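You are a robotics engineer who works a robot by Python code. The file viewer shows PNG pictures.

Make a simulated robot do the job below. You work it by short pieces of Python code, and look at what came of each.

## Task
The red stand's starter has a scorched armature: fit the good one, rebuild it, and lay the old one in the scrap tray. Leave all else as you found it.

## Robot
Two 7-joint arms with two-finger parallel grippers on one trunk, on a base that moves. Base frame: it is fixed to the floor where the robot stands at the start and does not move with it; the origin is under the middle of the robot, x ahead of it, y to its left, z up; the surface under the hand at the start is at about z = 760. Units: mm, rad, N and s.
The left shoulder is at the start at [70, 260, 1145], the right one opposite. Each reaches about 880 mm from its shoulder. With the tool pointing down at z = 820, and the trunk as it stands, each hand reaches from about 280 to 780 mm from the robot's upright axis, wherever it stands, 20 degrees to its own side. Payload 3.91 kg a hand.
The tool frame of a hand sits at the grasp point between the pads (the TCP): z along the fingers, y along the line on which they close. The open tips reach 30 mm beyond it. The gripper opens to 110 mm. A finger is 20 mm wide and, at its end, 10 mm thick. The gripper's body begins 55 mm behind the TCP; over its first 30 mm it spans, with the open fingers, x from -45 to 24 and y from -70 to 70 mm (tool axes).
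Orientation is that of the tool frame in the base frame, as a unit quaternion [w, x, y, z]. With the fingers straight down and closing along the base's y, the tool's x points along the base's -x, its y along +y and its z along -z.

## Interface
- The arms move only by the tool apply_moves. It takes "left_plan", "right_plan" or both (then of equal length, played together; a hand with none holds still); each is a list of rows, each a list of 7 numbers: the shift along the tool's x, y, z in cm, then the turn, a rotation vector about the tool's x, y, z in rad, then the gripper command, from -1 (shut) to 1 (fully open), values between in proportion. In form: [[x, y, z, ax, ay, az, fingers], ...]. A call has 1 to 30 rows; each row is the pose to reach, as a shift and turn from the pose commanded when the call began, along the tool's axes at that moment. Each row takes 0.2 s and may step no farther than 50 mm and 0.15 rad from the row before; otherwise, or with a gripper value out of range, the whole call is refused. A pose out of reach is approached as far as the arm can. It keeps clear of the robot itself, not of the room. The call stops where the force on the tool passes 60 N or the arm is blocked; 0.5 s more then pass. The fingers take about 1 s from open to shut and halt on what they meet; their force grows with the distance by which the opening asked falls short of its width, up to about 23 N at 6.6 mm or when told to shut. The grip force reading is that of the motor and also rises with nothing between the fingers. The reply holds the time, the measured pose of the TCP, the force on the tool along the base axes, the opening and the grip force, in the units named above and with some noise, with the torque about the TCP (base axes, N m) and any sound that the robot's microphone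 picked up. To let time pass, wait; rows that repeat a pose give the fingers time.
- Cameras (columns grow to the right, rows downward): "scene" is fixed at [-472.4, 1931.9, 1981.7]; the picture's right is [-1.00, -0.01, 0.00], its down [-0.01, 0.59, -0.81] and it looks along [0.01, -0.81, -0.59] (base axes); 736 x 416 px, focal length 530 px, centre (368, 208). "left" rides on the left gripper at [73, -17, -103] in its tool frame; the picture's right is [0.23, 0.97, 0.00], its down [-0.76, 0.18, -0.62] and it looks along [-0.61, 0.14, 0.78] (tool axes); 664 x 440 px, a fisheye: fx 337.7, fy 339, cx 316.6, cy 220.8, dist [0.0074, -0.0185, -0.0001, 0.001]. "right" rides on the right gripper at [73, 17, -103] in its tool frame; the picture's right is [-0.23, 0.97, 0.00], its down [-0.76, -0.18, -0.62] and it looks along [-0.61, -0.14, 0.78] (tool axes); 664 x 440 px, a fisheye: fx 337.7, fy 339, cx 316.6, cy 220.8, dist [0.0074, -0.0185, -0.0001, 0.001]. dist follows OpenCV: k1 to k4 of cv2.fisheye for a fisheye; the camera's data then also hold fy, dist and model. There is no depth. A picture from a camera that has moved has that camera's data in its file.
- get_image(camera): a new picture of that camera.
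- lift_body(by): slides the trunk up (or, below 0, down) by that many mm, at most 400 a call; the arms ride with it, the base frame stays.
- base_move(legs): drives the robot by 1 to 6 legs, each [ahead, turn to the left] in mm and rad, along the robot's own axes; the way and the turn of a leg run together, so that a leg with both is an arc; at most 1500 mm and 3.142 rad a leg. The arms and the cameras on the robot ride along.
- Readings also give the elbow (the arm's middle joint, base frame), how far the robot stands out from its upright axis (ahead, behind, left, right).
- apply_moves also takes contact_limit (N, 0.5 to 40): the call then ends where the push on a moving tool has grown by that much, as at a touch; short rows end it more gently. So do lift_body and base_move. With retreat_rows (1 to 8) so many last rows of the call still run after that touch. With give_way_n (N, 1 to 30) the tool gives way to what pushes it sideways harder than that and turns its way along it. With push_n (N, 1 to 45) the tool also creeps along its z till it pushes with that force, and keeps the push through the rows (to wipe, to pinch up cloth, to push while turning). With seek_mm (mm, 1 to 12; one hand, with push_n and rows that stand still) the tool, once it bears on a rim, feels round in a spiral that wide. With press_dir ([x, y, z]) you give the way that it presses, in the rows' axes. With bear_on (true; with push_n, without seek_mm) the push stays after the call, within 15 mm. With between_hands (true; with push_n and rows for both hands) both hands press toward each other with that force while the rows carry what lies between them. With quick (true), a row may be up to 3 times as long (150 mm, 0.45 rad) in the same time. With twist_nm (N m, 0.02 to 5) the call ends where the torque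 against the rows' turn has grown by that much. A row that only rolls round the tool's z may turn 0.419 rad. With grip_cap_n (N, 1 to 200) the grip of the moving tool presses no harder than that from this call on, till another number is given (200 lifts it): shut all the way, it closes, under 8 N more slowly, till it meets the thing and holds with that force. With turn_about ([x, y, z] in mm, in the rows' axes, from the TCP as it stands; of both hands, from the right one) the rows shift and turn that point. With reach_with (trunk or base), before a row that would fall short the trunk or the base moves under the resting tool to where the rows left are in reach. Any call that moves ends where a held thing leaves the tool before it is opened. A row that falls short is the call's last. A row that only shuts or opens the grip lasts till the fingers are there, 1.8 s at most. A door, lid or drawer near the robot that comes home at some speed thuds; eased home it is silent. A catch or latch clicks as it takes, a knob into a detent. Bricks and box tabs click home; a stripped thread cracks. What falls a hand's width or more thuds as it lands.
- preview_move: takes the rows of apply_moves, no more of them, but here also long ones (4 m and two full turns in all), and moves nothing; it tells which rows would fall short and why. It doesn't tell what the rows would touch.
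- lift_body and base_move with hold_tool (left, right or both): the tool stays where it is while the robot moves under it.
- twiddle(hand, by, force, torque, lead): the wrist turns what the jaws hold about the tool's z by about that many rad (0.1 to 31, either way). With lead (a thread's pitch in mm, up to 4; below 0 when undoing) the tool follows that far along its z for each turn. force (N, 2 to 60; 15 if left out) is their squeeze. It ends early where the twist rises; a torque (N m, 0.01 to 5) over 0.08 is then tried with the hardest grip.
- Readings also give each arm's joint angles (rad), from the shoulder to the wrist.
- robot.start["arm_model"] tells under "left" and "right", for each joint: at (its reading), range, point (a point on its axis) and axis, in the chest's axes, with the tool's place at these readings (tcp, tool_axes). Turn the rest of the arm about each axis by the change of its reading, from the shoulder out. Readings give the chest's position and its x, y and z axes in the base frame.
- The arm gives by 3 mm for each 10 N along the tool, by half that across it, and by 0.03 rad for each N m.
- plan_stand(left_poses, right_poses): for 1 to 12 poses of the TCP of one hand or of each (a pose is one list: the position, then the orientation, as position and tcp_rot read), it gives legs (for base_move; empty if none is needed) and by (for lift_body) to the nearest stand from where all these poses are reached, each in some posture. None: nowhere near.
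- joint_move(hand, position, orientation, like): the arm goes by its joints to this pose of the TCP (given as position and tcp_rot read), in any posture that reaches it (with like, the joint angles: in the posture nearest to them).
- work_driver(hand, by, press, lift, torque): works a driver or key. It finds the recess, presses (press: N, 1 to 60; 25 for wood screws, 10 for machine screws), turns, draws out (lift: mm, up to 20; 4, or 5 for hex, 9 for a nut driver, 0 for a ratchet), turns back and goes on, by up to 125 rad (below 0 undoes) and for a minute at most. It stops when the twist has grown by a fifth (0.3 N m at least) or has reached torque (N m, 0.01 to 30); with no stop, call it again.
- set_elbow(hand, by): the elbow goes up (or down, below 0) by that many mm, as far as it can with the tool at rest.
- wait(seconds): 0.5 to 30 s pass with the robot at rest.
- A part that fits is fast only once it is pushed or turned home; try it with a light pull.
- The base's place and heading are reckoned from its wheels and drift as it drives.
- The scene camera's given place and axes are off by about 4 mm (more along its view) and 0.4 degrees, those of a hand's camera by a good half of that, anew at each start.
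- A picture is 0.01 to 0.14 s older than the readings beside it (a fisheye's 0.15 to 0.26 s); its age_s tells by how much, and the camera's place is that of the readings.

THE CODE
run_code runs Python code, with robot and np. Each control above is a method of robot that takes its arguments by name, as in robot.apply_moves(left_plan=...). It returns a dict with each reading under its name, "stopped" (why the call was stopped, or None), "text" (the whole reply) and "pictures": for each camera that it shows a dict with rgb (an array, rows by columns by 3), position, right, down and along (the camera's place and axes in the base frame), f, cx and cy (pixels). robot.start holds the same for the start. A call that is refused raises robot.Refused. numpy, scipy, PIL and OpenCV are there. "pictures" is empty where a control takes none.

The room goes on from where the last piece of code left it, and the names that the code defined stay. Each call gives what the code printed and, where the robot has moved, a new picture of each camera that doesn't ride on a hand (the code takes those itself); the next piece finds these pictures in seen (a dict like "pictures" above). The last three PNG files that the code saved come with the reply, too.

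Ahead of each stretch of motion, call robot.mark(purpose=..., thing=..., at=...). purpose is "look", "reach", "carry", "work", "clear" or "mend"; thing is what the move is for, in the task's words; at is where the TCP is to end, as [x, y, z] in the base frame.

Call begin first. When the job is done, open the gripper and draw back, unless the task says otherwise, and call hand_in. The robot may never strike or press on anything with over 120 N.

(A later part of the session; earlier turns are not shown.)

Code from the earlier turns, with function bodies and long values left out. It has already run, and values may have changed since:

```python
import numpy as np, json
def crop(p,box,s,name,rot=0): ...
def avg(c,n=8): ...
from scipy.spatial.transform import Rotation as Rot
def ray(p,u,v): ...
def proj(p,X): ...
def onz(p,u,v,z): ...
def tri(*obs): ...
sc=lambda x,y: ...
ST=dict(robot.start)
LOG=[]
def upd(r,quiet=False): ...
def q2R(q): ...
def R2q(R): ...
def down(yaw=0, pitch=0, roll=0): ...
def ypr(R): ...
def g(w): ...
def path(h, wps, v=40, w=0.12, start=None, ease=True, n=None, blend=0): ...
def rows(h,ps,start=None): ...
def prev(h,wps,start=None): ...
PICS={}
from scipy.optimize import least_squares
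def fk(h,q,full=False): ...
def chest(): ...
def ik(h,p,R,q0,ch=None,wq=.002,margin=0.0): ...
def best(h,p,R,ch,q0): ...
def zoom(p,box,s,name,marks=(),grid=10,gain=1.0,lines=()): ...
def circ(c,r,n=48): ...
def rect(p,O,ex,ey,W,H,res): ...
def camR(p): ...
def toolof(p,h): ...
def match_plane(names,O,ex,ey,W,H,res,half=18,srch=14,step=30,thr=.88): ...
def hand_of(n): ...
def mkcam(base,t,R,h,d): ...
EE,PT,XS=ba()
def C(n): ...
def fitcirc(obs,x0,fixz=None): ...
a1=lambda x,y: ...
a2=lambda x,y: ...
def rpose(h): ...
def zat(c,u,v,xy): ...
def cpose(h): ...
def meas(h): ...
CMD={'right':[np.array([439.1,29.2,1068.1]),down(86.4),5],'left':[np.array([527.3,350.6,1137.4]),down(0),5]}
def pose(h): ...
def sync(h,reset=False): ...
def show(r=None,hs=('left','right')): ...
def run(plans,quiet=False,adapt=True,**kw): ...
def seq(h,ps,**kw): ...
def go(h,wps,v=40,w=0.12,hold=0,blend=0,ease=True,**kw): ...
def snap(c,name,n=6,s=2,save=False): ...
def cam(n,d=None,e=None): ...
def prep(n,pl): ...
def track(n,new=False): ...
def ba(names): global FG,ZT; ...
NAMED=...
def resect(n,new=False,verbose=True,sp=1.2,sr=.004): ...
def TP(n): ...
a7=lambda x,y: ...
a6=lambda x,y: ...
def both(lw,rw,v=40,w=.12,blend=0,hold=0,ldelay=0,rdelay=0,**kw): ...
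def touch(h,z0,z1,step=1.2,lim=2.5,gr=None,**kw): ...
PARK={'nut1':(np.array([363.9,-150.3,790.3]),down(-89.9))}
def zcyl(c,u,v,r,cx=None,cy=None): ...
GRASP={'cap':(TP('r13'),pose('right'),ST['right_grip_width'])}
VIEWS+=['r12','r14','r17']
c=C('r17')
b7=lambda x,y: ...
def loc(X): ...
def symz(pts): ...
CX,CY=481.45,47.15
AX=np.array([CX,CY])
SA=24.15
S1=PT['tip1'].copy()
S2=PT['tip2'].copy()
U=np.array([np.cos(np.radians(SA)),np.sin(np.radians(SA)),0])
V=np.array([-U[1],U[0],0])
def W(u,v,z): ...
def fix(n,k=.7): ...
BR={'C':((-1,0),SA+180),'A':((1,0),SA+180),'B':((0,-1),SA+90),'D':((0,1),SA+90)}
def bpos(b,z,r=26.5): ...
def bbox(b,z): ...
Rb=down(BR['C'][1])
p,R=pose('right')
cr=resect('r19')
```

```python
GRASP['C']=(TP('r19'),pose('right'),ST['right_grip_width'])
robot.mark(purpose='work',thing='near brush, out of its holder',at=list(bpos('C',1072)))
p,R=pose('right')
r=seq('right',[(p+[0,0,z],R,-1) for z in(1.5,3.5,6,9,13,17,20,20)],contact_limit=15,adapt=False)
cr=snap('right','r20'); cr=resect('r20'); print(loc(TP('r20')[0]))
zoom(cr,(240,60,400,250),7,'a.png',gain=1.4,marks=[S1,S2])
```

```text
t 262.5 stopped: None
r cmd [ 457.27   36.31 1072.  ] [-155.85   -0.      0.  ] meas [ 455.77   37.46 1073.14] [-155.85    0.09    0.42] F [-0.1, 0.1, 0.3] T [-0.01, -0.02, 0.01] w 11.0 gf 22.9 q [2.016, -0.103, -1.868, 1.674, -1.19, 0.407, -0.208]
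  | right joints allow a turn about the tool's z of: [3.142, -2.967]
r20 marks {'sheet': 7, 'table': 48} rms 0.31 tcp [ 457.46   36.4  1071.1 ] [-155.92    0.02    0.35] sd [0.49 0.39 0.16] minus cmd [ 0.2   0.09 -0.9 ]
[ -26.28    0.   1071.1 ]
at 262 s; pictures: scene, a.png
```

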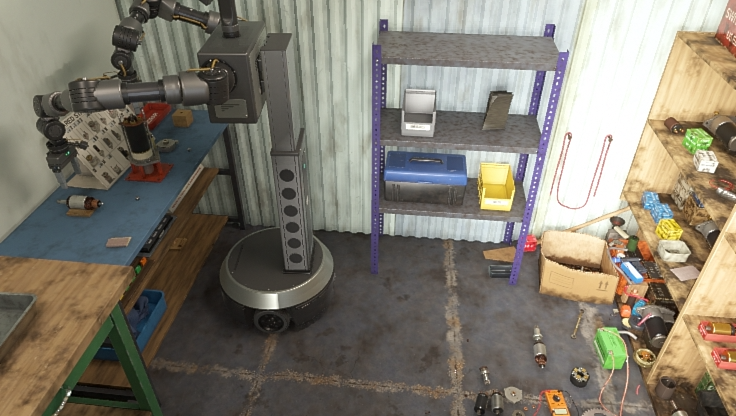

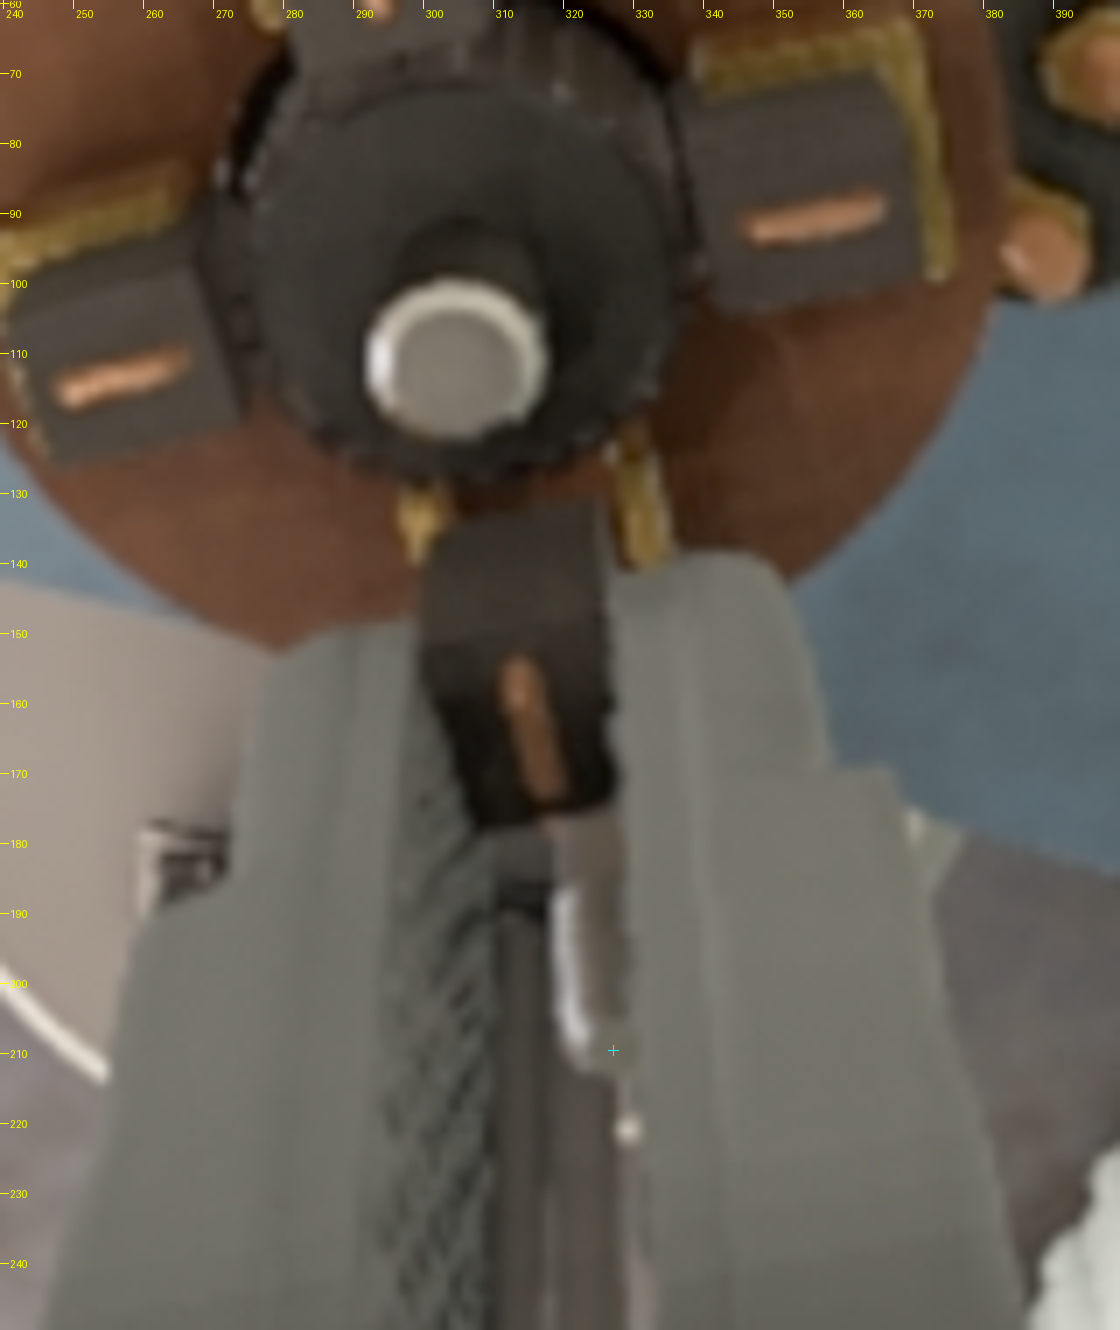

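```python
def park(name,xy,zc,thing,zclear=1102,open_w=23):
    p,R=pose('right'); robot.mark(purpose='carry',thing=thing+', to the bench',at=[*xy,zc])
    go('right',[((p[0],p[1],zclear+6),R),((p[0]+.15*(xy[0]-p[0]),p[1]-60,zclear+14),R),((xy[0]+.15*(p[0]-xy[0]),min(xy[1]+35,-160),1050),R),((*xy,930),R),((*xy,zc+10),R)],blend=.6,quiet=True)
    r=touch('right',zc+3.5,zc-4,step=1.2,lim=2.5)
    PARK[name]=pose('right'); snap('right','rp'+name)
    return r
def leave(name,thing,w=23):
    p,R=pose('right'); robot.mark(purpose='clear',thing=thing,at=list(p+[0,0,25]))
    seq('right',[(p,R,g(w)),(p,R,g(w)),(p+[0,0,5],R,g(w)),(p+[0,0,22],R,g(w))],quiet=True,adapt=False)
    return snap('right','rq'+name)
def tobrush(b,thing):
    p,R=pose('right'); Rb=down(BR[b][1]); t=bpos(b,1064); robot.mark(purpose='reach',thing=thing,at=list(bpos(b,1052)))
    Rm=lambda f:R*Rot.from_rotvec(f*(R.inv()*Rb).as_rotvec())
    go('right',[((p[0],p[1],930),Rm(.15)),((p[0]+.15*(t[0]-p[0]),min(p[1]+35,-160),1060),Rm(.5)),((t[0]+.15*(p[0]-t[0]),t[1]-60,1112),Rm(.9)),(bpos(b,1108),Rb),(t,Rb)],blend=.5,hold=2)
    n='rh'+b; snap('right',n); c=resect(n); print(loc(TP(n)[0]))
    zoom(c,(230,50,410,240),6,'a.png',gain=1.4,marks=[S1,S2]+bbox(b,1028.5)); return c
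r=park('C',(370,-205),799,'near brush')
if r['stopped']:
    c=leave('C','near brush'); zoom(c,(230,60,410,240),5,'b.png',gain=1.4)
    tobrush('A','far brush')
```

```text
t 268.0 stopped: stopped in row 8 (right hand): the force on the tool changed by as much as was asked; the commanded pose now lies on the row's line, as far along as the tool got
r cmd [ 370.36 -205.53  800.86] [-155.88    0.08    0.34] meas [ 370.36 -205.53  800.86] [-155.88    0.08    0.34] F [0.2, -1.3, -0.1] T [-0.05, -0.01, -0.01] w 11.0 gf 23.3 q [1.419, 0.464, -2.154, 2.07, -1.047, -0.419, -0.457]
  | right joints allow a turn about the tool's z of: [3.491, -2.618]
  | stopped in row 8 (right hand): the force on the tool changed by as much as was asked; the commanded pose now lies on the row's line, as far along as the tool got
t 273.6 stopped: None
r cmd [ 505.6    58.01 1063.3 ] [-155.82    0.11   -0.13] meas [ 505.57   58.02 1062.6 ] [-155.79    0.21   -0.26] F [0.01, -0.07, -0.21] T [0.02, 0.03, -0.01] w 23.0 gf 0.1 q [1.963, -0.182, -1.929, 1.395, -1.208, 0.457, -0.401]
  | right joints allow a turn about the tool's z of: [3.491, -2.967]
rhA marks {'sheet': 20, 'table': 49} rms 0.28 tcp [ 505.51   57.69 1062.47] [-155.85    0.16   -0.28] sd [0.34 0.29 0.13] minus cmd [-0.09 -0.32 -0.83]
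[  26.27   -0.23 1062.47]
at 274 s; pictures: scene, b.png, a.png
```

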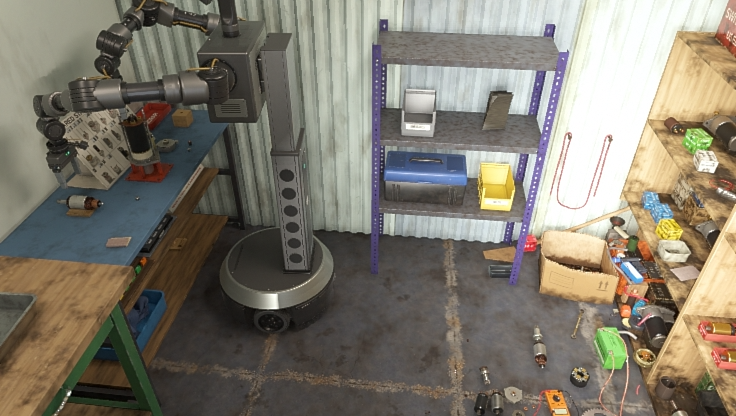

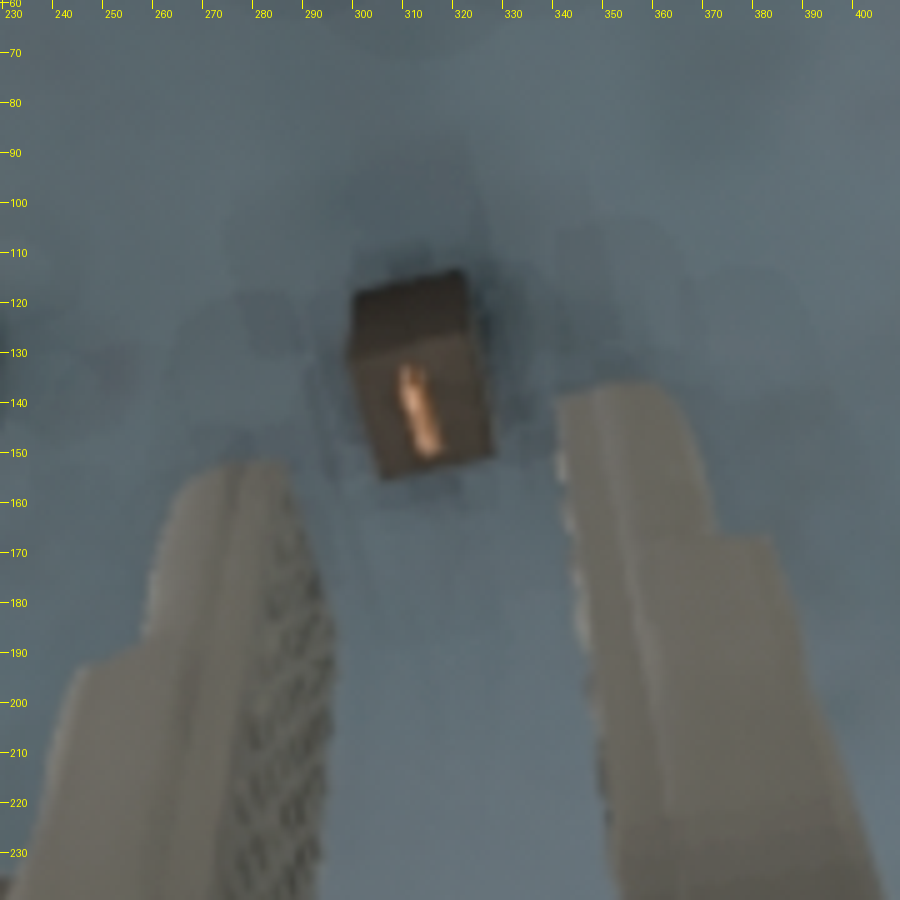

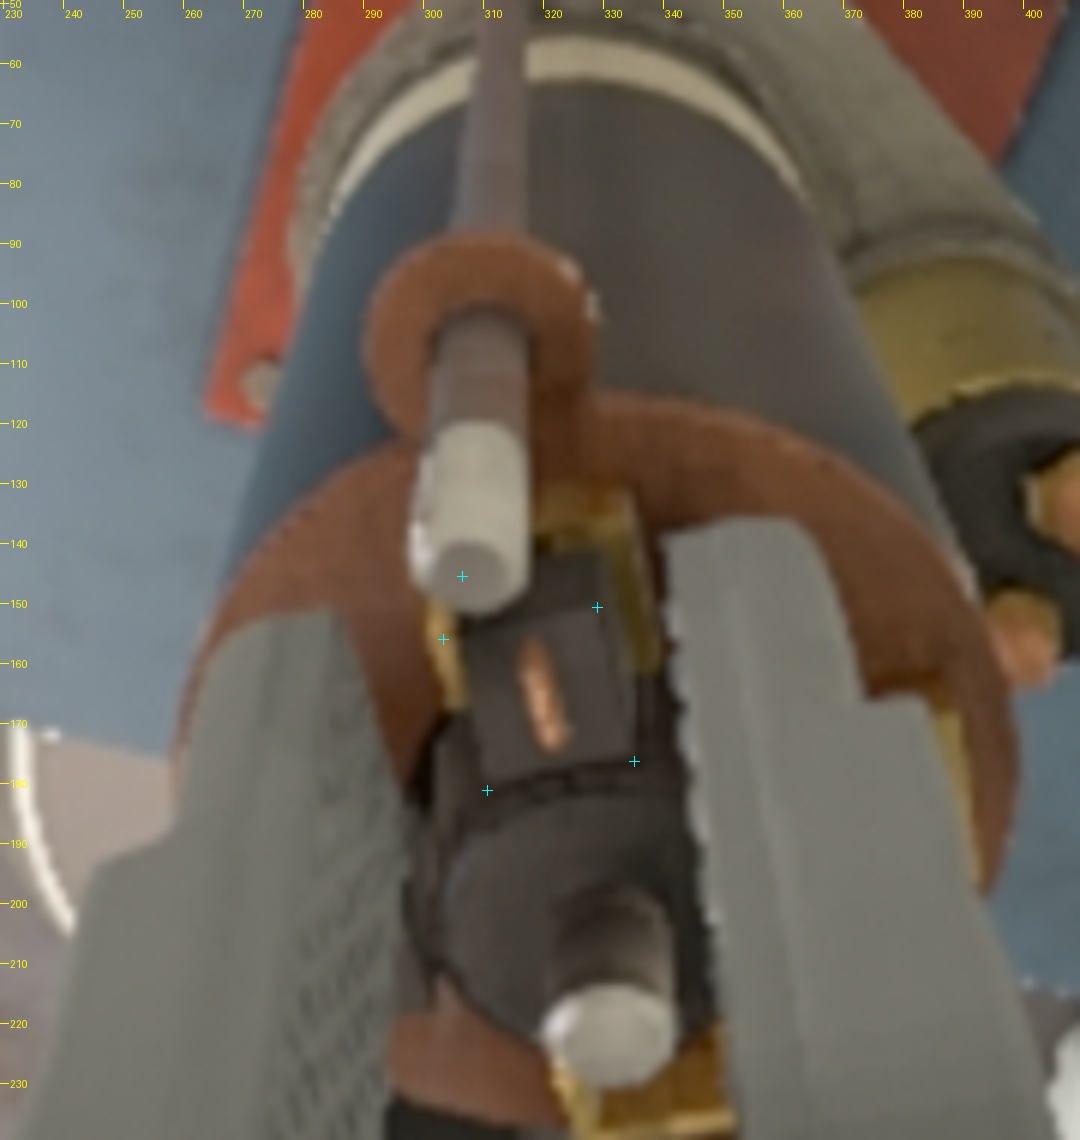

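```python
def pull(b,thing):
    fix('rh'+b,1.0); Rb=down(BR[b][1])
    r=seq('right',[(bpos(b,z),Rb,g(23)) for z in(1059,1055.5,1053,1052)],contact_limit=3,adapt=False,quiet=True)
    if r['stopped']: show(r); return False
    p,R=pose('right'); seq('right',[(p,R,-1)]*2,adapt=False,quiet=True)
    n='rg'+b; snap('right',n); resect(n); print(loc(TP(n)[0]),ST['right_grip_width']); GRASP[b]=(TP(n),pose('right'),ST['right_grip_width'])
    if not 10<ST['right_grip_width']<12.5: return False
    robot.mark(purpose='work',thing=thing+', out of its holder',at=list(bpos(b,1072)))
    r=seq('right',[(p+[0,0,z],R,-1) for z in(2,5,9,13,17,20,20)],contact_limit=15,adapt=False)
    n='ru'+b; snap('right',n); c=resect(n); print(loc(TP(n)[0])); zoom(c,(230,50,410,240),5,'c.png',gain=1.4,marks=[S1,S2])
    return not r['stopped']
PICS['rgC']=PICS['r19']; EE['rgC']=EE['r19']; PICS['ruC']=PICS['r20']; EE['ruC']=EE['r20']
if pull('A','far brush'):
    r=park('A',(365,-250),800,'far brush')
    if r['stopped']:
        c=leave('A','far brush'); zoom(c,(230,60,410,240),5,'b.png',gain=1.4)
        tobrush('B','right-hand brush')
```

```text
rgA marks {'sheet': 21, 'table': 51} rms 0.31 tcp [ 505.83   57.42 1051.99] [-155.87   -0.24   -0.1 ] sd [0.31 0.25 0.12] minus cmd [ 0.2  -0.57 -0.01]
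[  26.45   -0.6  1051.99] 11.1
t 277.4 stopped: None
r cmd [ 505.63   57.99 1072.  ] [-155.85   -0.      0.  ] meas [ 505.23   56.26 1073.04] [-155.81   -0.24    0.03] F [-0.2, 0.5, 0.2] T [0.03, -0.02, 0.02] w 11.1 gf 22.7 q [1.983, -0.176, -1.915, 1.403, -1.22, 0.464, -0.401]
  | right joints allow a turn about the tool's z of: [3.491, -2.793]
ruA marks {'sheet': 22, 'table': 51} rms 0.32 tcp [ 505.55   57.21 1070.13] [-155.88   -0.29   -0.07] sd [0.33 0.28 0.13] minus cmd [-0.08 -0.78 -1.87]
[  26.11   -0.68 1070.13]
t 283.3 stopped: stopped in row 8 (right hand): the force on the tool changed by as much as was asked; the commanded pose now lies on the row's line, as far along as the tool got
r cmd [ 365.17 -251.59  800.65] [-155.81   -0.23    0.03] meas [ 365.17 -251.59  800.65] [-155.81   -0.23    0.03] F [0.3, -0.5, -0.2] T [0.02, 0.01, 0.0] w 11.1 gf 23.4 q [1.426, 0.607, -2.175, 2.105, -1.009, -0.438, -0.588]
  | right joints allow a turn about the tool's z of: [3.665, -2.443]
  | stopped in row 8 (right hand): the force on the tool changed by as much as was asked; the commanded pose now lies on the row's line, as far along as the tool got
t 289.3 stopped: None
r cmd [ 492.34   23.06 1063.56] [114.18  -0.12   0.08] meas [ 492.4    23.16 1063.12] [114.22  -0.24   0.15] F [0.18, -0.03, -0.2] T [0.01, -0.03, 0.02] w 22.8 gf 0.0 q [2.005, -0.091, -1.946, 1.574, -1.159, 0.433, 1.246]
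  | right joints allow a turn about the tool's z of: [1.745, -3.84]
rhB marks {'sheet': 51, 'table': 8} rms 0.31 tcp [ 492.02   23.46 1063.87] [114.31  -0.33   0.21] sd [0.28 0.21 0.22] minus cmd [-0.33  0.4   0.31]
[  -0.05  -25.94 1063.87]
at 289 s; pictures: scene, c.png, b.png, a.png
```

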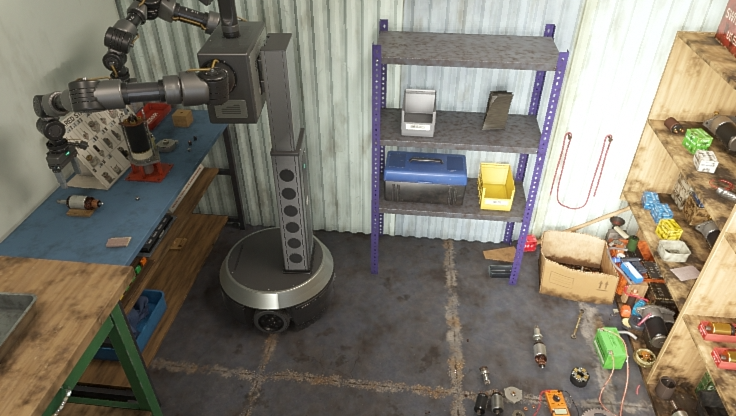

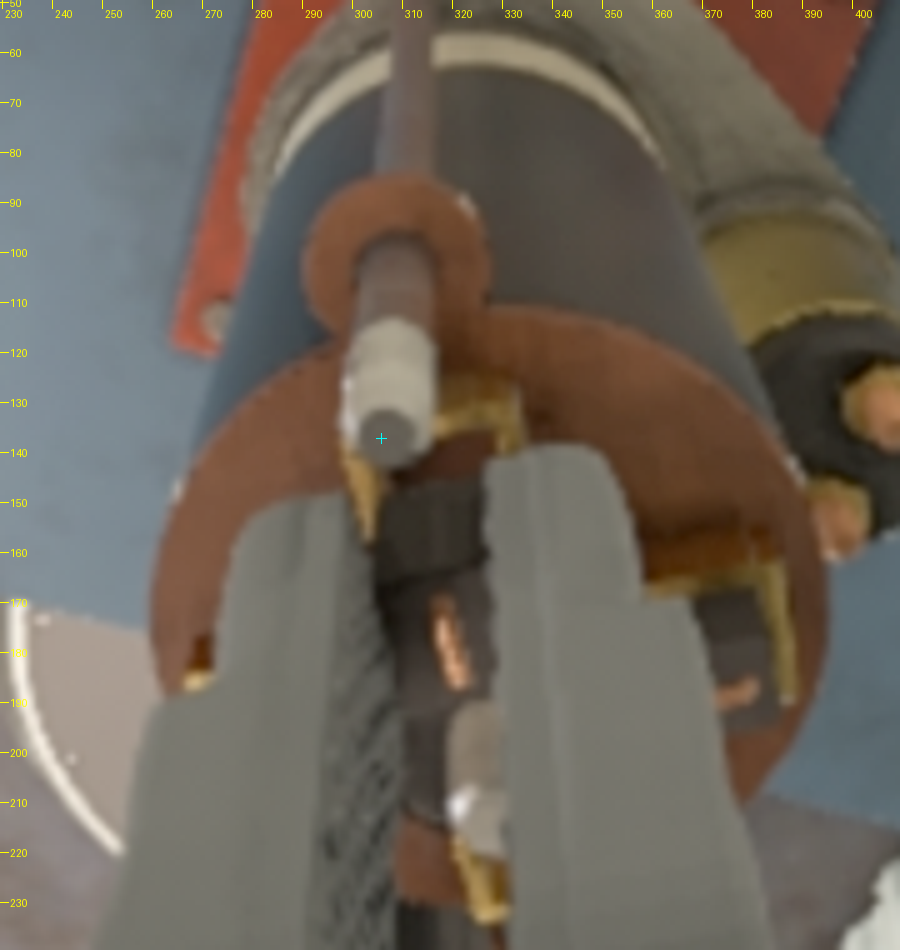

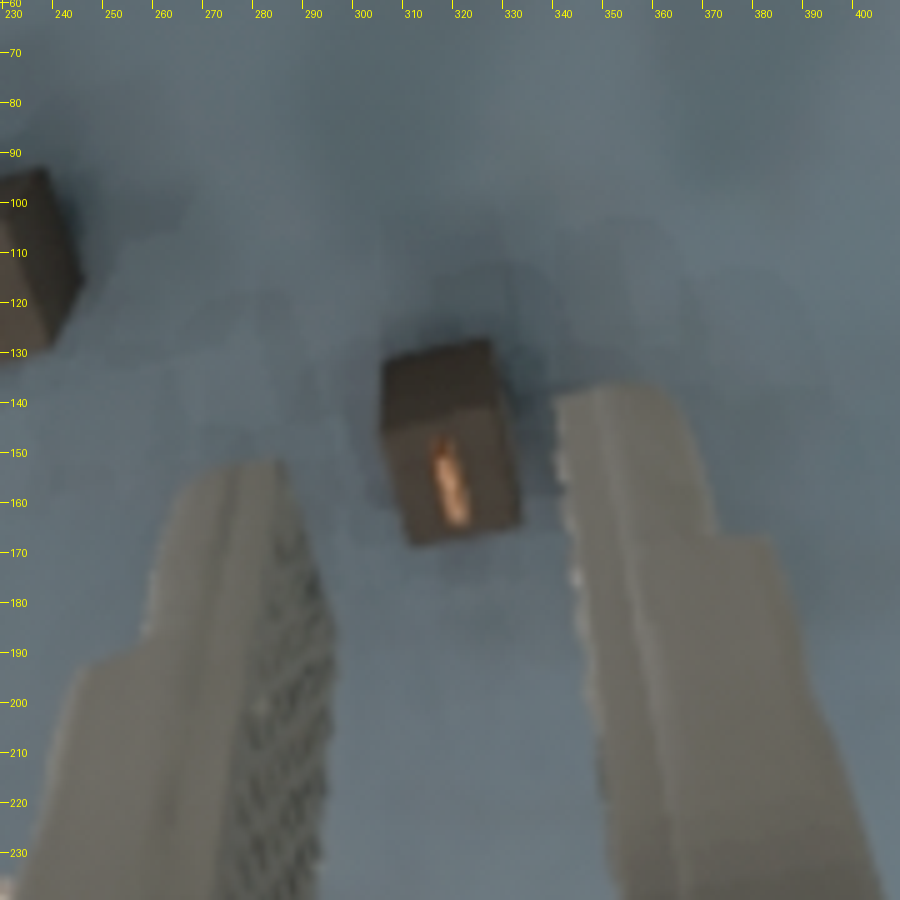

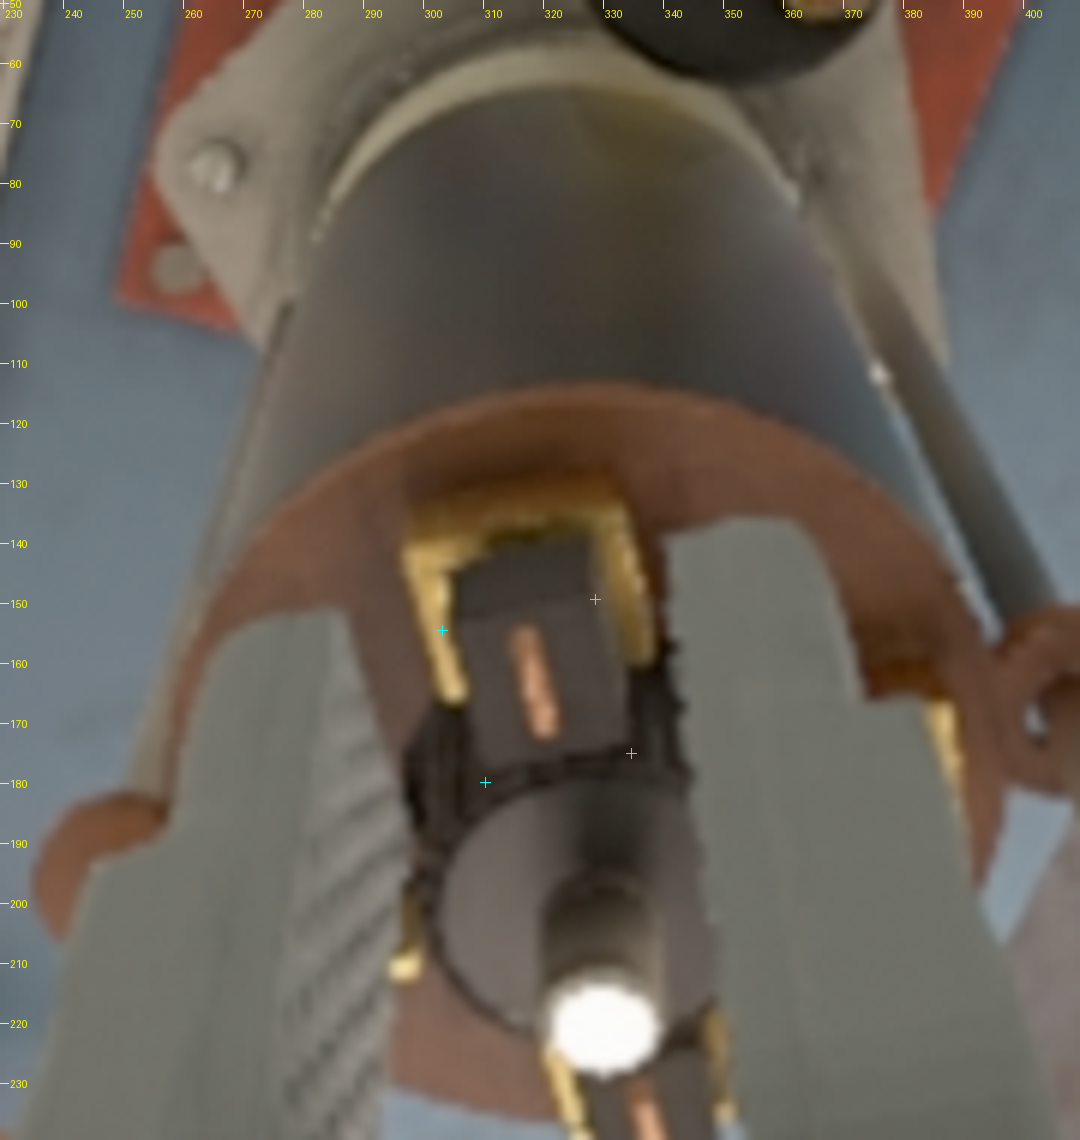

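```python
if pull('B','right-hand brush'):
    r=park('B',(360,-295),800,'right-hand brush')
    if r['stopped']:
        c=leave('B','right-hand brush'); zoom(c,(230,60,410,240),5,'b.png',gain=1.4)
        tobrush('D','left-hand brush')
```

```text
rgB marks {'sheet': 49, 'table': 7} rms 0.37 tcp [ 493.15   23.31 1050.97] [114.31   0.18   0.03] sd [0.26 0.21 0.23] minus cmd [ 0.86  0.34 -1.03]
[   0.92  -26.54 1050.97] 11.0
t 292.9 stopped: None
r cmd [ 492.29   22.97 1072.  ] [114.15  -0.     0.  ] meas [ 493.71   23.93 1070.66] [114.23   0.12  -0.02] F [0.2, 0.3, -0.5] T [0.0, 0.0, -0.01] w 11.0 gf 22.7 q [2.012, -0.086, -1.934, 1.566, -1.166, 0.443, 1.237]
  | right joints allow a turn about the tool's z of: [1.745, -3.84]
ruB marks {'sheet': 53, 'table': 7} rms 0.34 tcp [ 493.82   23.33 1069.58] [114.31   0.12  -0.02] sd [0.28 0.21 0.22] minus cmd [ 1.53  0.36 -2.42]
[   1.54  -26.8  1069.58]
t 298.6 stopped: stopped in row 7 (right hand): the force on the tool changed by as much as was asked; the commanded pose now lies on the row's line, as far along as the tool got
r cmd [ 361.82 -293.24  799.31] [114.3    0.08  -0.04] meas [ 361.82 -293.24  799.31] [114.3    0.08  -0.04] F [-0.4, 0.4, 0.3] T [-0.02, 0.01, -0.02] w 11.0 gf 22.7 q [1.398, 0.752, -2.142, 2.103, -1.007, -0.442, 0.834]
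  | right joints allow a turn about the tool's z of: [2.094, -3.84]
  | stopped in row 7 (right hand): the force on the tool changed by as much as was asked; the commanded pose now lies on the row's line, as far along as the tool got
t 304.2 stopped: None
r cmd [ 469.97   71.22 1063.69] [114.23   0.04   0.01] meas [ 469.33   71.1  1063.39] [114.3    0.07   0.02] F [-0.02, 0.25, -0.14] T [0.02, 0.02, 0.02] w 23.0 gf 0.1 q [2.0, -0.197, -1.909, 1.518, -1.162, 0.442, 1.312]
  | right joints allow a turn about the tool's z of: [1.745, -2.618]
rhD marks {'sheet': 37, 'table': 8} rms 0.28 tcp [ 471.22   70.16 1063.64] [114.29   0.1    0.08] sd [0.38 0.25 0.32] minus cmd [ 1.25 -1.05 -0.05]
[   0.08   25.18 1063.64]
at 304 s; pictures: scene, c.png, b.png, a.png
```

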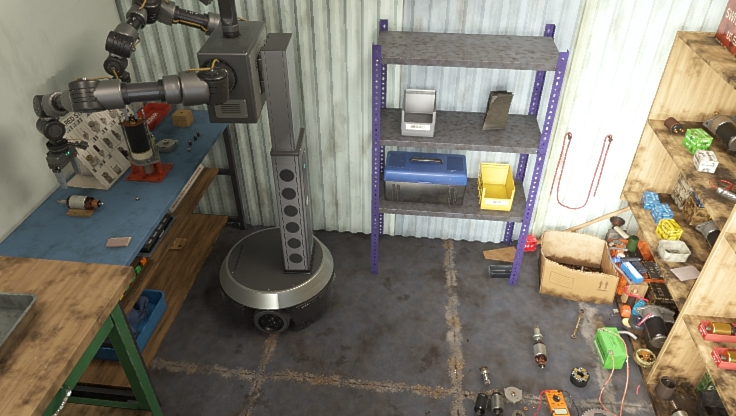

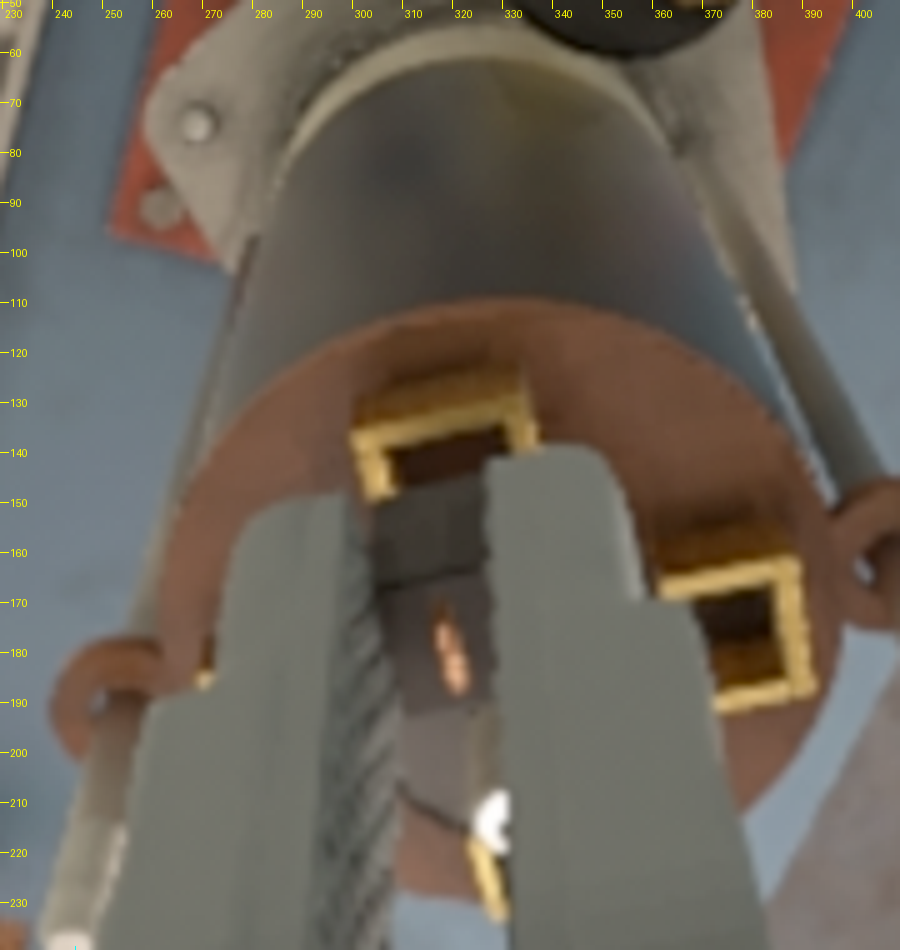

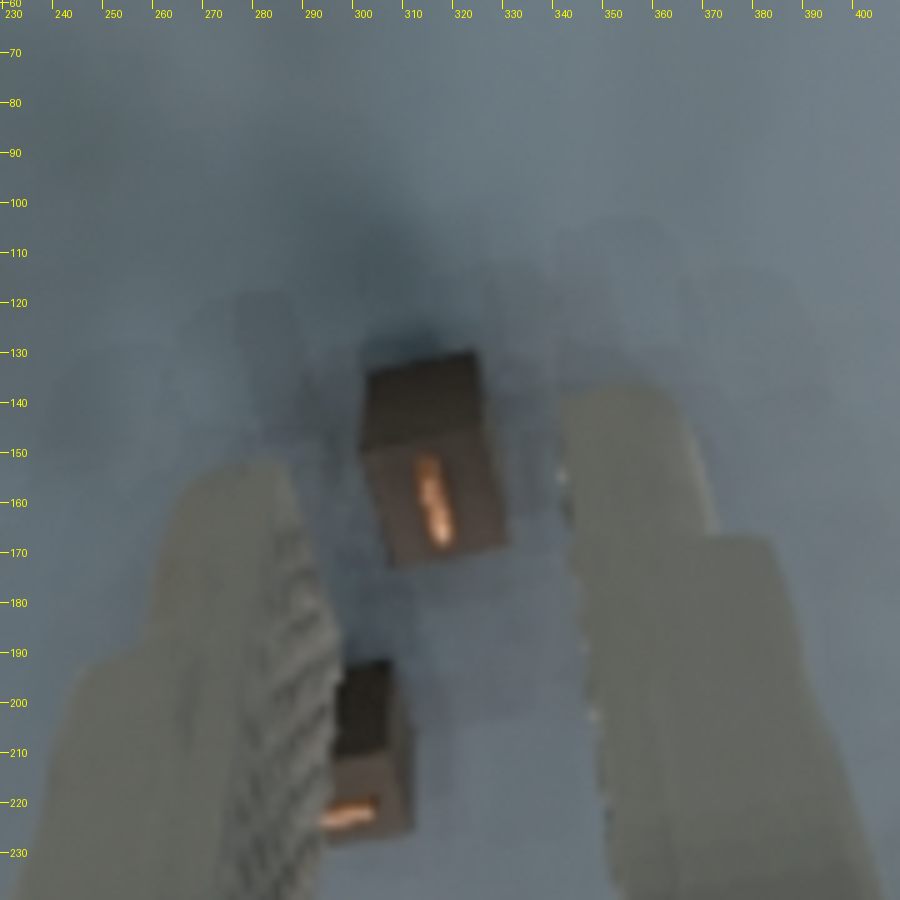

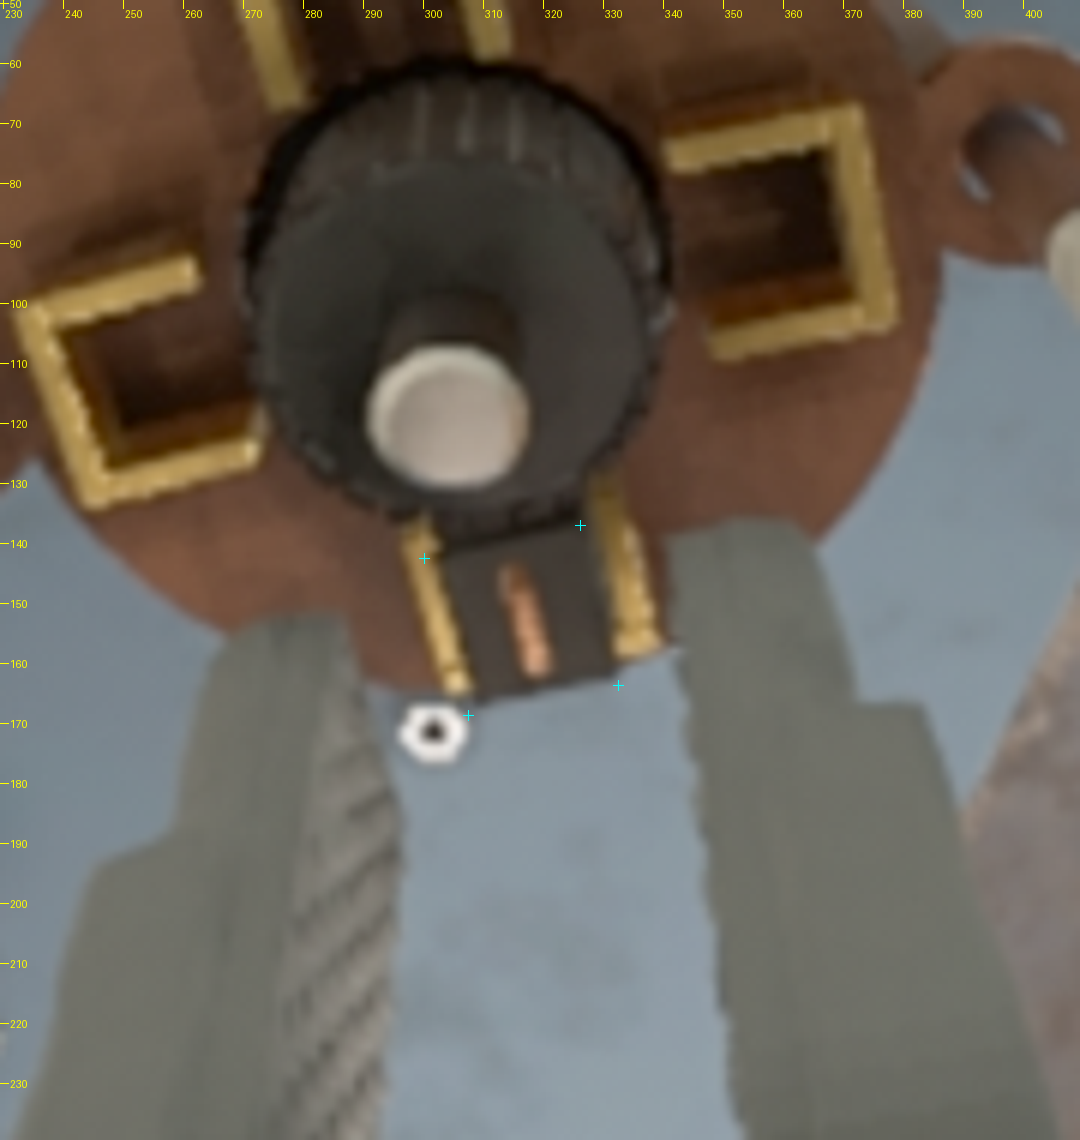

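```python
def goback(t,Rb,gr,zvia=1112,hold=2,**kw):
    p,R=pose('right'); t=np.array(t,float); Rm=lambda f:R*Rot.from_rotvec(f*(R.inv()*Rb).as_rotvec())
    return go('right',[((p[0],p[1],930),Rm(.15)),((p[0]+.15*(t[0]-p[0]),min(p[1]+35,-160),zvia-52),Rm(.5),gr),((t[0]+.15*(p[0]-t[0]),t[1]-60,zvia),Rm(.9)),((t[0],t[1],max(zvia-4,t[2])),Rb),(t,Rb)],blend=.5,hold=hold,**kw)
if pull('D','left-hand brush'):
    r=park('D',(355,-340),800,'left-hand brush')
    if r['stopped']:
        c=leave('D','left-hand brush'); zoom(c,(230,60,410,240),5,'b.png',gain=1.4)
        robot.mark(purpose='reach',thing='brush plate',at=[CX,CY,1044])
        goback((CX,CY,1062),down(SA+180),g(78))
        snap('right','rhP'); c=resect('rhP'); print(loc(TP('rhP')[0]))
        zoom(c,(200,40,440,270),6,'a.png',gain=1.3,marks=[S1,S2]+[W(a*9,b*32.7,1019.7) for a in(1,-1) for b in(1,-1)]+[W(b*32.7,a*9,1019.7) for a in(1,-1) for b in(1,-1)])
```

```text
rgD marks {'sheet': 36, 'table': 8} rms 0.31 tcp [ 470.39   71.5  1052.77] [113.78   0.09  -0.01] sd [0.38 0.24 0.34] minus cmd [-0.21  0.17  0.77]
[  -0.13   26.74 1052.77] 10.9
t 308.0 stopped: None
r cmd [ 470.61   71.33 1072.  ] [114.15  -0.     0.  ] meas [ 471.02   70.71 1073.73] [113.83   0.15   0.01] F [0.2, -0.5, 0.1] T [-0.02, 0.0, 0.02] w 10.9 gf 23.3 q [2.021, -0.197, -1.911, 1.518, -1.155, 0.463, 1.321]
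  | right joints allow a turn about the tool's z of: [1.745, -2.618]
ruD marks {'sheet': 38, 'table': 10} rms 0.44 tcp [ 470.31   69.94 1071.76] [113.76   0.13   0.02] sd [0.36 0.24 0.34] minus cmd [-0.3  -1.4  -0.24]
[  -0.84   25.35 1071.76]
Traceback (most recent call last):
  File "code45", line 5, in park
    r=touch('right',zc+3.5,zc-4,step=1.2,lim=2.5)
  File "code30", line 8, in touch
    return seq(h,[((p[0],p[1],z),R,gr) for z in zs],contact_limit=lim,adapt=False,**kw)
  File "code22", line 29, in seq
    def seq(h,ps,**kw): return run({h:[(np.array(p,float),R,GR[h] if gr is None else gr) for p,R,gr in ps]},**kw)
                               ~~~^^^^^^^^^^^^^^^^^^^^^^^^^^^^^^^^^^^^^^^^^^^^^^^^^^^^^^^^^^^^^^^^^^^^^^^^^^^^^^^
  File "code22", line 19, in run
    r=robot.apply_moves(**{h+'_plan':rows(h,ps) for h,ps in plans.items()},**kw); upd(r,True)
Refused: the rows must be a list of 1 to 30 entries
at 311 s; pictures: scene, c.png
```

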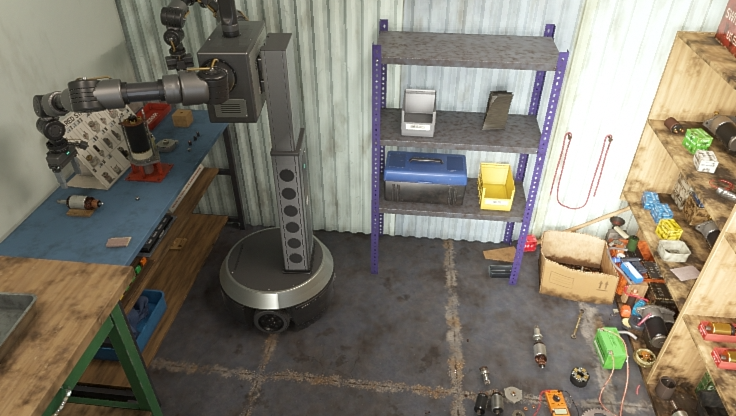

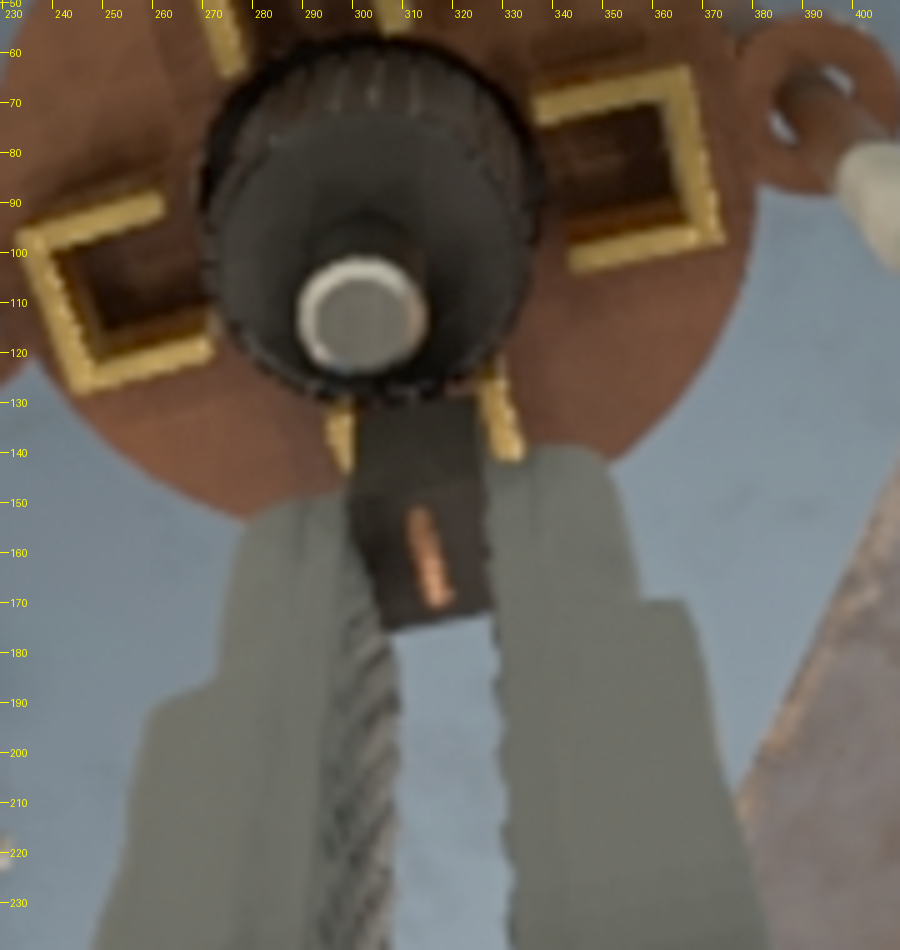

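```python
print(LOG[-1]['text']); print(CMD['right'][0],ypr(CMD['right'][1]))
c=snap('right','rx1'); crop(PICS['rx1'],(0,0,664,440),2,'a.png')
```

```text
time: 311.1
left_position: [637.9, 310.8, 931.5]
left_tcp_rot: [0.002, 0.03, 1.0, -0.005]
left_ft_force: [-0.5, 0.7, -0.2]
left_ft_torque: [-0.02, -0.01, 0.01]
left_grip_width: 85.3
left_gripper_force: 0.0
left_joint angles: [1.682, 0.431, -2.115, 1.127, -1.147, 0.302, 2.246]
left_elbow: [423.2, 393.0, 1274.9]
right_position: [374.1, -293.3, 1045.2]
right_tcp_rot: [-0.001, 0.838, -0.546, -0.002]
right_ft_force: [0.4, 0.1, -0.1]
right_ft_torque: [0.0, 0.01, -0.01]
right_grip_width: 10.9
right_gripper_force: 22.8
right_joint angles: [2.089, 0.812, -2.044, 2.449, -1.248, 0.161, 1.166]
right_elbow: [323.9, -517.1, 1379.8]
right joints allow a turn about the tool's z of: [1.745, -4.014]
the right forearm leant on something, up to 26 N
trunk travel left (down, up): [-762.0, 178.0]
robot x, y, heading: [1.9, 4.4, 0.002]
stands out: [691.0, 284.0, 478.0, 592.0]
chest position: [-0.7, -0.2, 1251.6]
chest axes: [[1.0, -0.0002, -0.0003], [0.0002, 1.0, -0.0004], [0.0003, 0.0004, 1.0]]
stops so far: 1
stopped in row 14 (right hand): the arm was blocked (forearm on something outside); the commanded pose is now the measured one
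[ 373.96 -293.22 1044.71] [113.75   0.17   0.  ]
at 311 s; pictures: a.png
```

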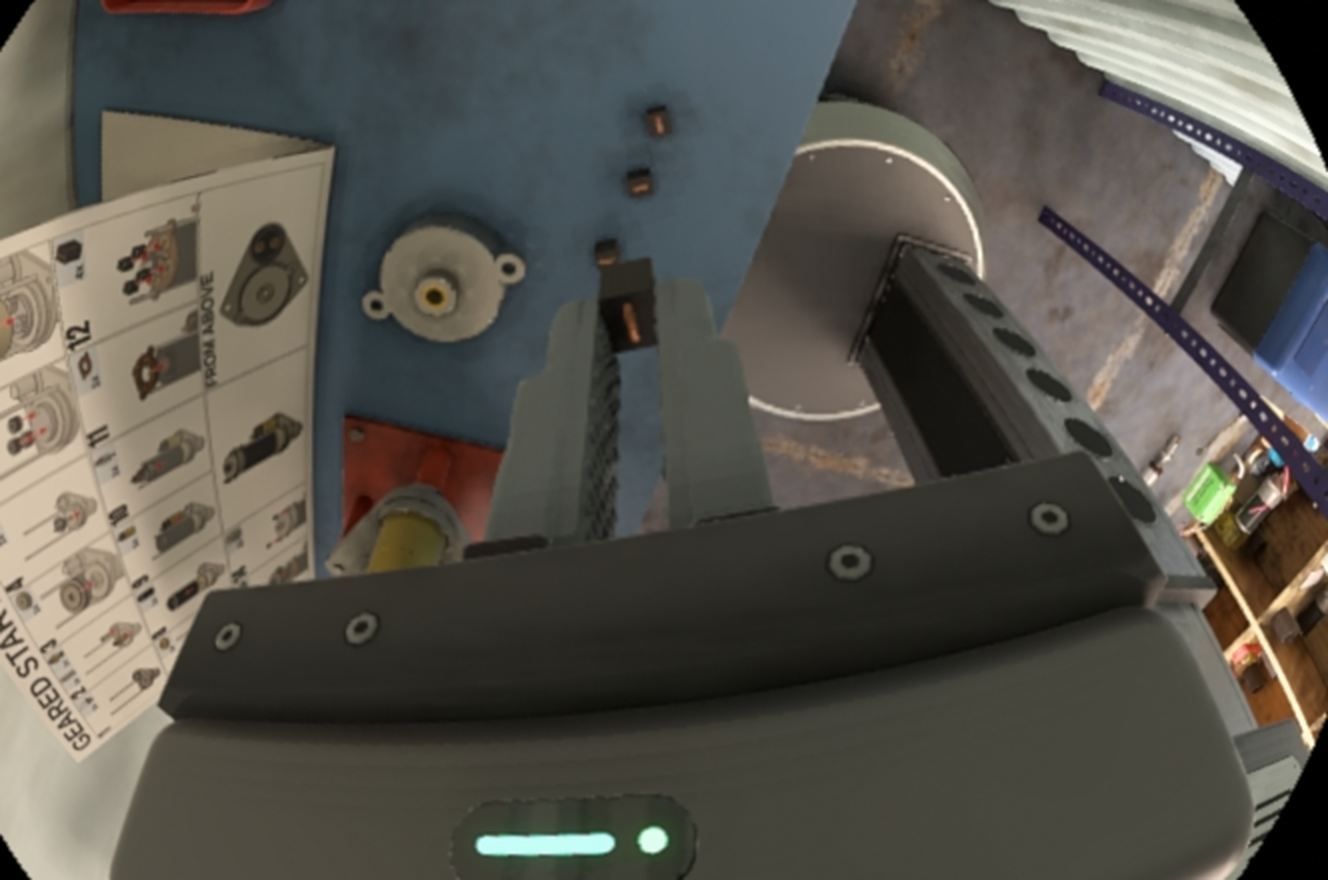

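```python
def elbows(h,p,R,q0=None,q5s=(-.9,-1.05,-1.25,-1.45)):
    ch=chest(); q0=np.array(ST[h+'_joint angles']) if q0 is None else q0; out=[]
    for q5 in q5s:
        Rm=R.as_matrix()
        def f(q):
            t,Rt=fk(h,q); return np.r_[(t+ch-p)/100,Rot.from_matrix(Rt@Rm.T).as_rotvec()*2,q[4]-q5]
        s=least_squares(f,q0); pts=fk(h,s.x,True)[2]; out.append((s.x,pts[3]+ch,pts[4]+ch,np.abs(s.fun).max()))
    return out
print(fk('right',np.array(ST['right_joint angles']),True)[2][3]+chest())
print('min elbow y so far',sorted((l['right_elbow'][1],l['time']) for l in LOG if 'right_elbow' in l)[:6])
for p,y in [((360,-295,800),114),((378,-260,1050),114),((360,-295,930),114),((365,-250,930),204),((415,-250,930),114),((425,-215,1050),114),((475,-295,795),204),((475,-295,930),204),((476,-260,1050),204),((640,-450,900),90),((640,-450,1000),90),((560,-330,1150),90),((620,-400,1150),90)]:
    print(p,[(e[1].round().tolist(),round(e[3],2)) for e in elbows('right',np.array(p,float),down(y),q5s=(-.95,-1.25,-1.45))])
```

```text
[ 319.66 -516.04 1378.36]
min elbow y so far [(-517.1, 311.1), (-502.6, 300.1), (-501.1, 296.8), (-499.2, 298.6), (-460.0, 285.1), (-455.0, 283.3)]
(360, -295, 800) [([364.0, -494.0, 1196.0], np.float64(0.0)), ([325.0, -517.0, 1138.0], np.float64(0.0)), ([300.0, -519.0, 1097.0], np.float64(0.0))]
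(378, -260, 1050) [([332.0, -454.0, 1445.0], np.float64(0.0)), ([346.0, -485.0, 1383.0], np.float64(0.0)), ([355.0, -495.0, 1337.0], np.float64(0.0))]
(360, -295, 930) [([364.0, -484.0, 1334.0], np.float64(0.0)), ([350.0, -515.0, 1274.0], np.float64(0.0)), ([341.0, -525.0, 1230.0], np.float64(0.0))]
(365, -250, 930) [([395.0, -437.0, 1334.0], np.float64(0.0)), ([385.0, -469.0, 1274.0], np.float64(0.0)), ([378.0, -480.0, 1229.0], np.float64(0.0))]
(415, -250, 930) [([394.0, -438.0, 1335.0], np.float64(0.0)), ([386.0, -469.0, 1273.0], np.float64(0.0)), ([379.0, -478.0, 1229.0], np.float64(0.0))]
(425, -215, 1050) [([363.0, -409.0, 1441.0], np.float64(0.0)), ([378.0, -439.0, 1381.0], np.float64(0.0)), ([388.0, -448.0, 1338.0], np.float64(0.0))]
(475, -295, 795) [([387.0, -462.0, 1200.0], np.float64(0.0)), ([356.0, -481.0, 1138.0], np.float64(0.0)), ([336.0, -480.0, 1094.0], np.float64(0.0))]
(475, -295, 930) [([380.0, -463.0, 1331.0], np.float64(0.0)), ([370.0, -491.0, 1272.0], np.float64(0.0)), ([364.0, -498.0, 1228.0], np.float64(0.0))]
(476, -260, 1050) [([355.0, -431.0, 1435.0], np.float64(0.0)), ([365.0, -461.0, 1379.0], np.float64(0.0)), ([372.0, -472.0, 1337.0], np.float64(0.0))]
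(640, -450, 900) [([410.0, -428.0, 1258.0], np.float64(0.0)), ([409.0, -428.0, 1225.0], np.float64(0.0)), ([411.0, -417.0, 1198.0], np.float64(0.0))]
(640, -450, 1000) [([398.0, -429.0, 1340.0], np.float64(0.0)), ([399.0, -439.0, 1309.0], np.float64(0.0)), ([403.0, -439.0, 1283.0], np.float64(0.0))]
(560, -330, 1150) [([328.0, -410.0, 1486.0], np.float64(0.0)), ([340.0, -438.0, 1450.0], np.float64(0.0)), ([350.0, -452.0, 1420.0], np.float64(0.0))]
(620, -400, 1150) [([359.0, -395.0, 1457.0], np.float64(0.0)), ([368.0, -411.0, 1431.0], np.float64(0.0)), ([375.0, -420.0, 1409.0], np.float64(0.0))]
at 311 s; pictures: none, as the robot has not moved
```

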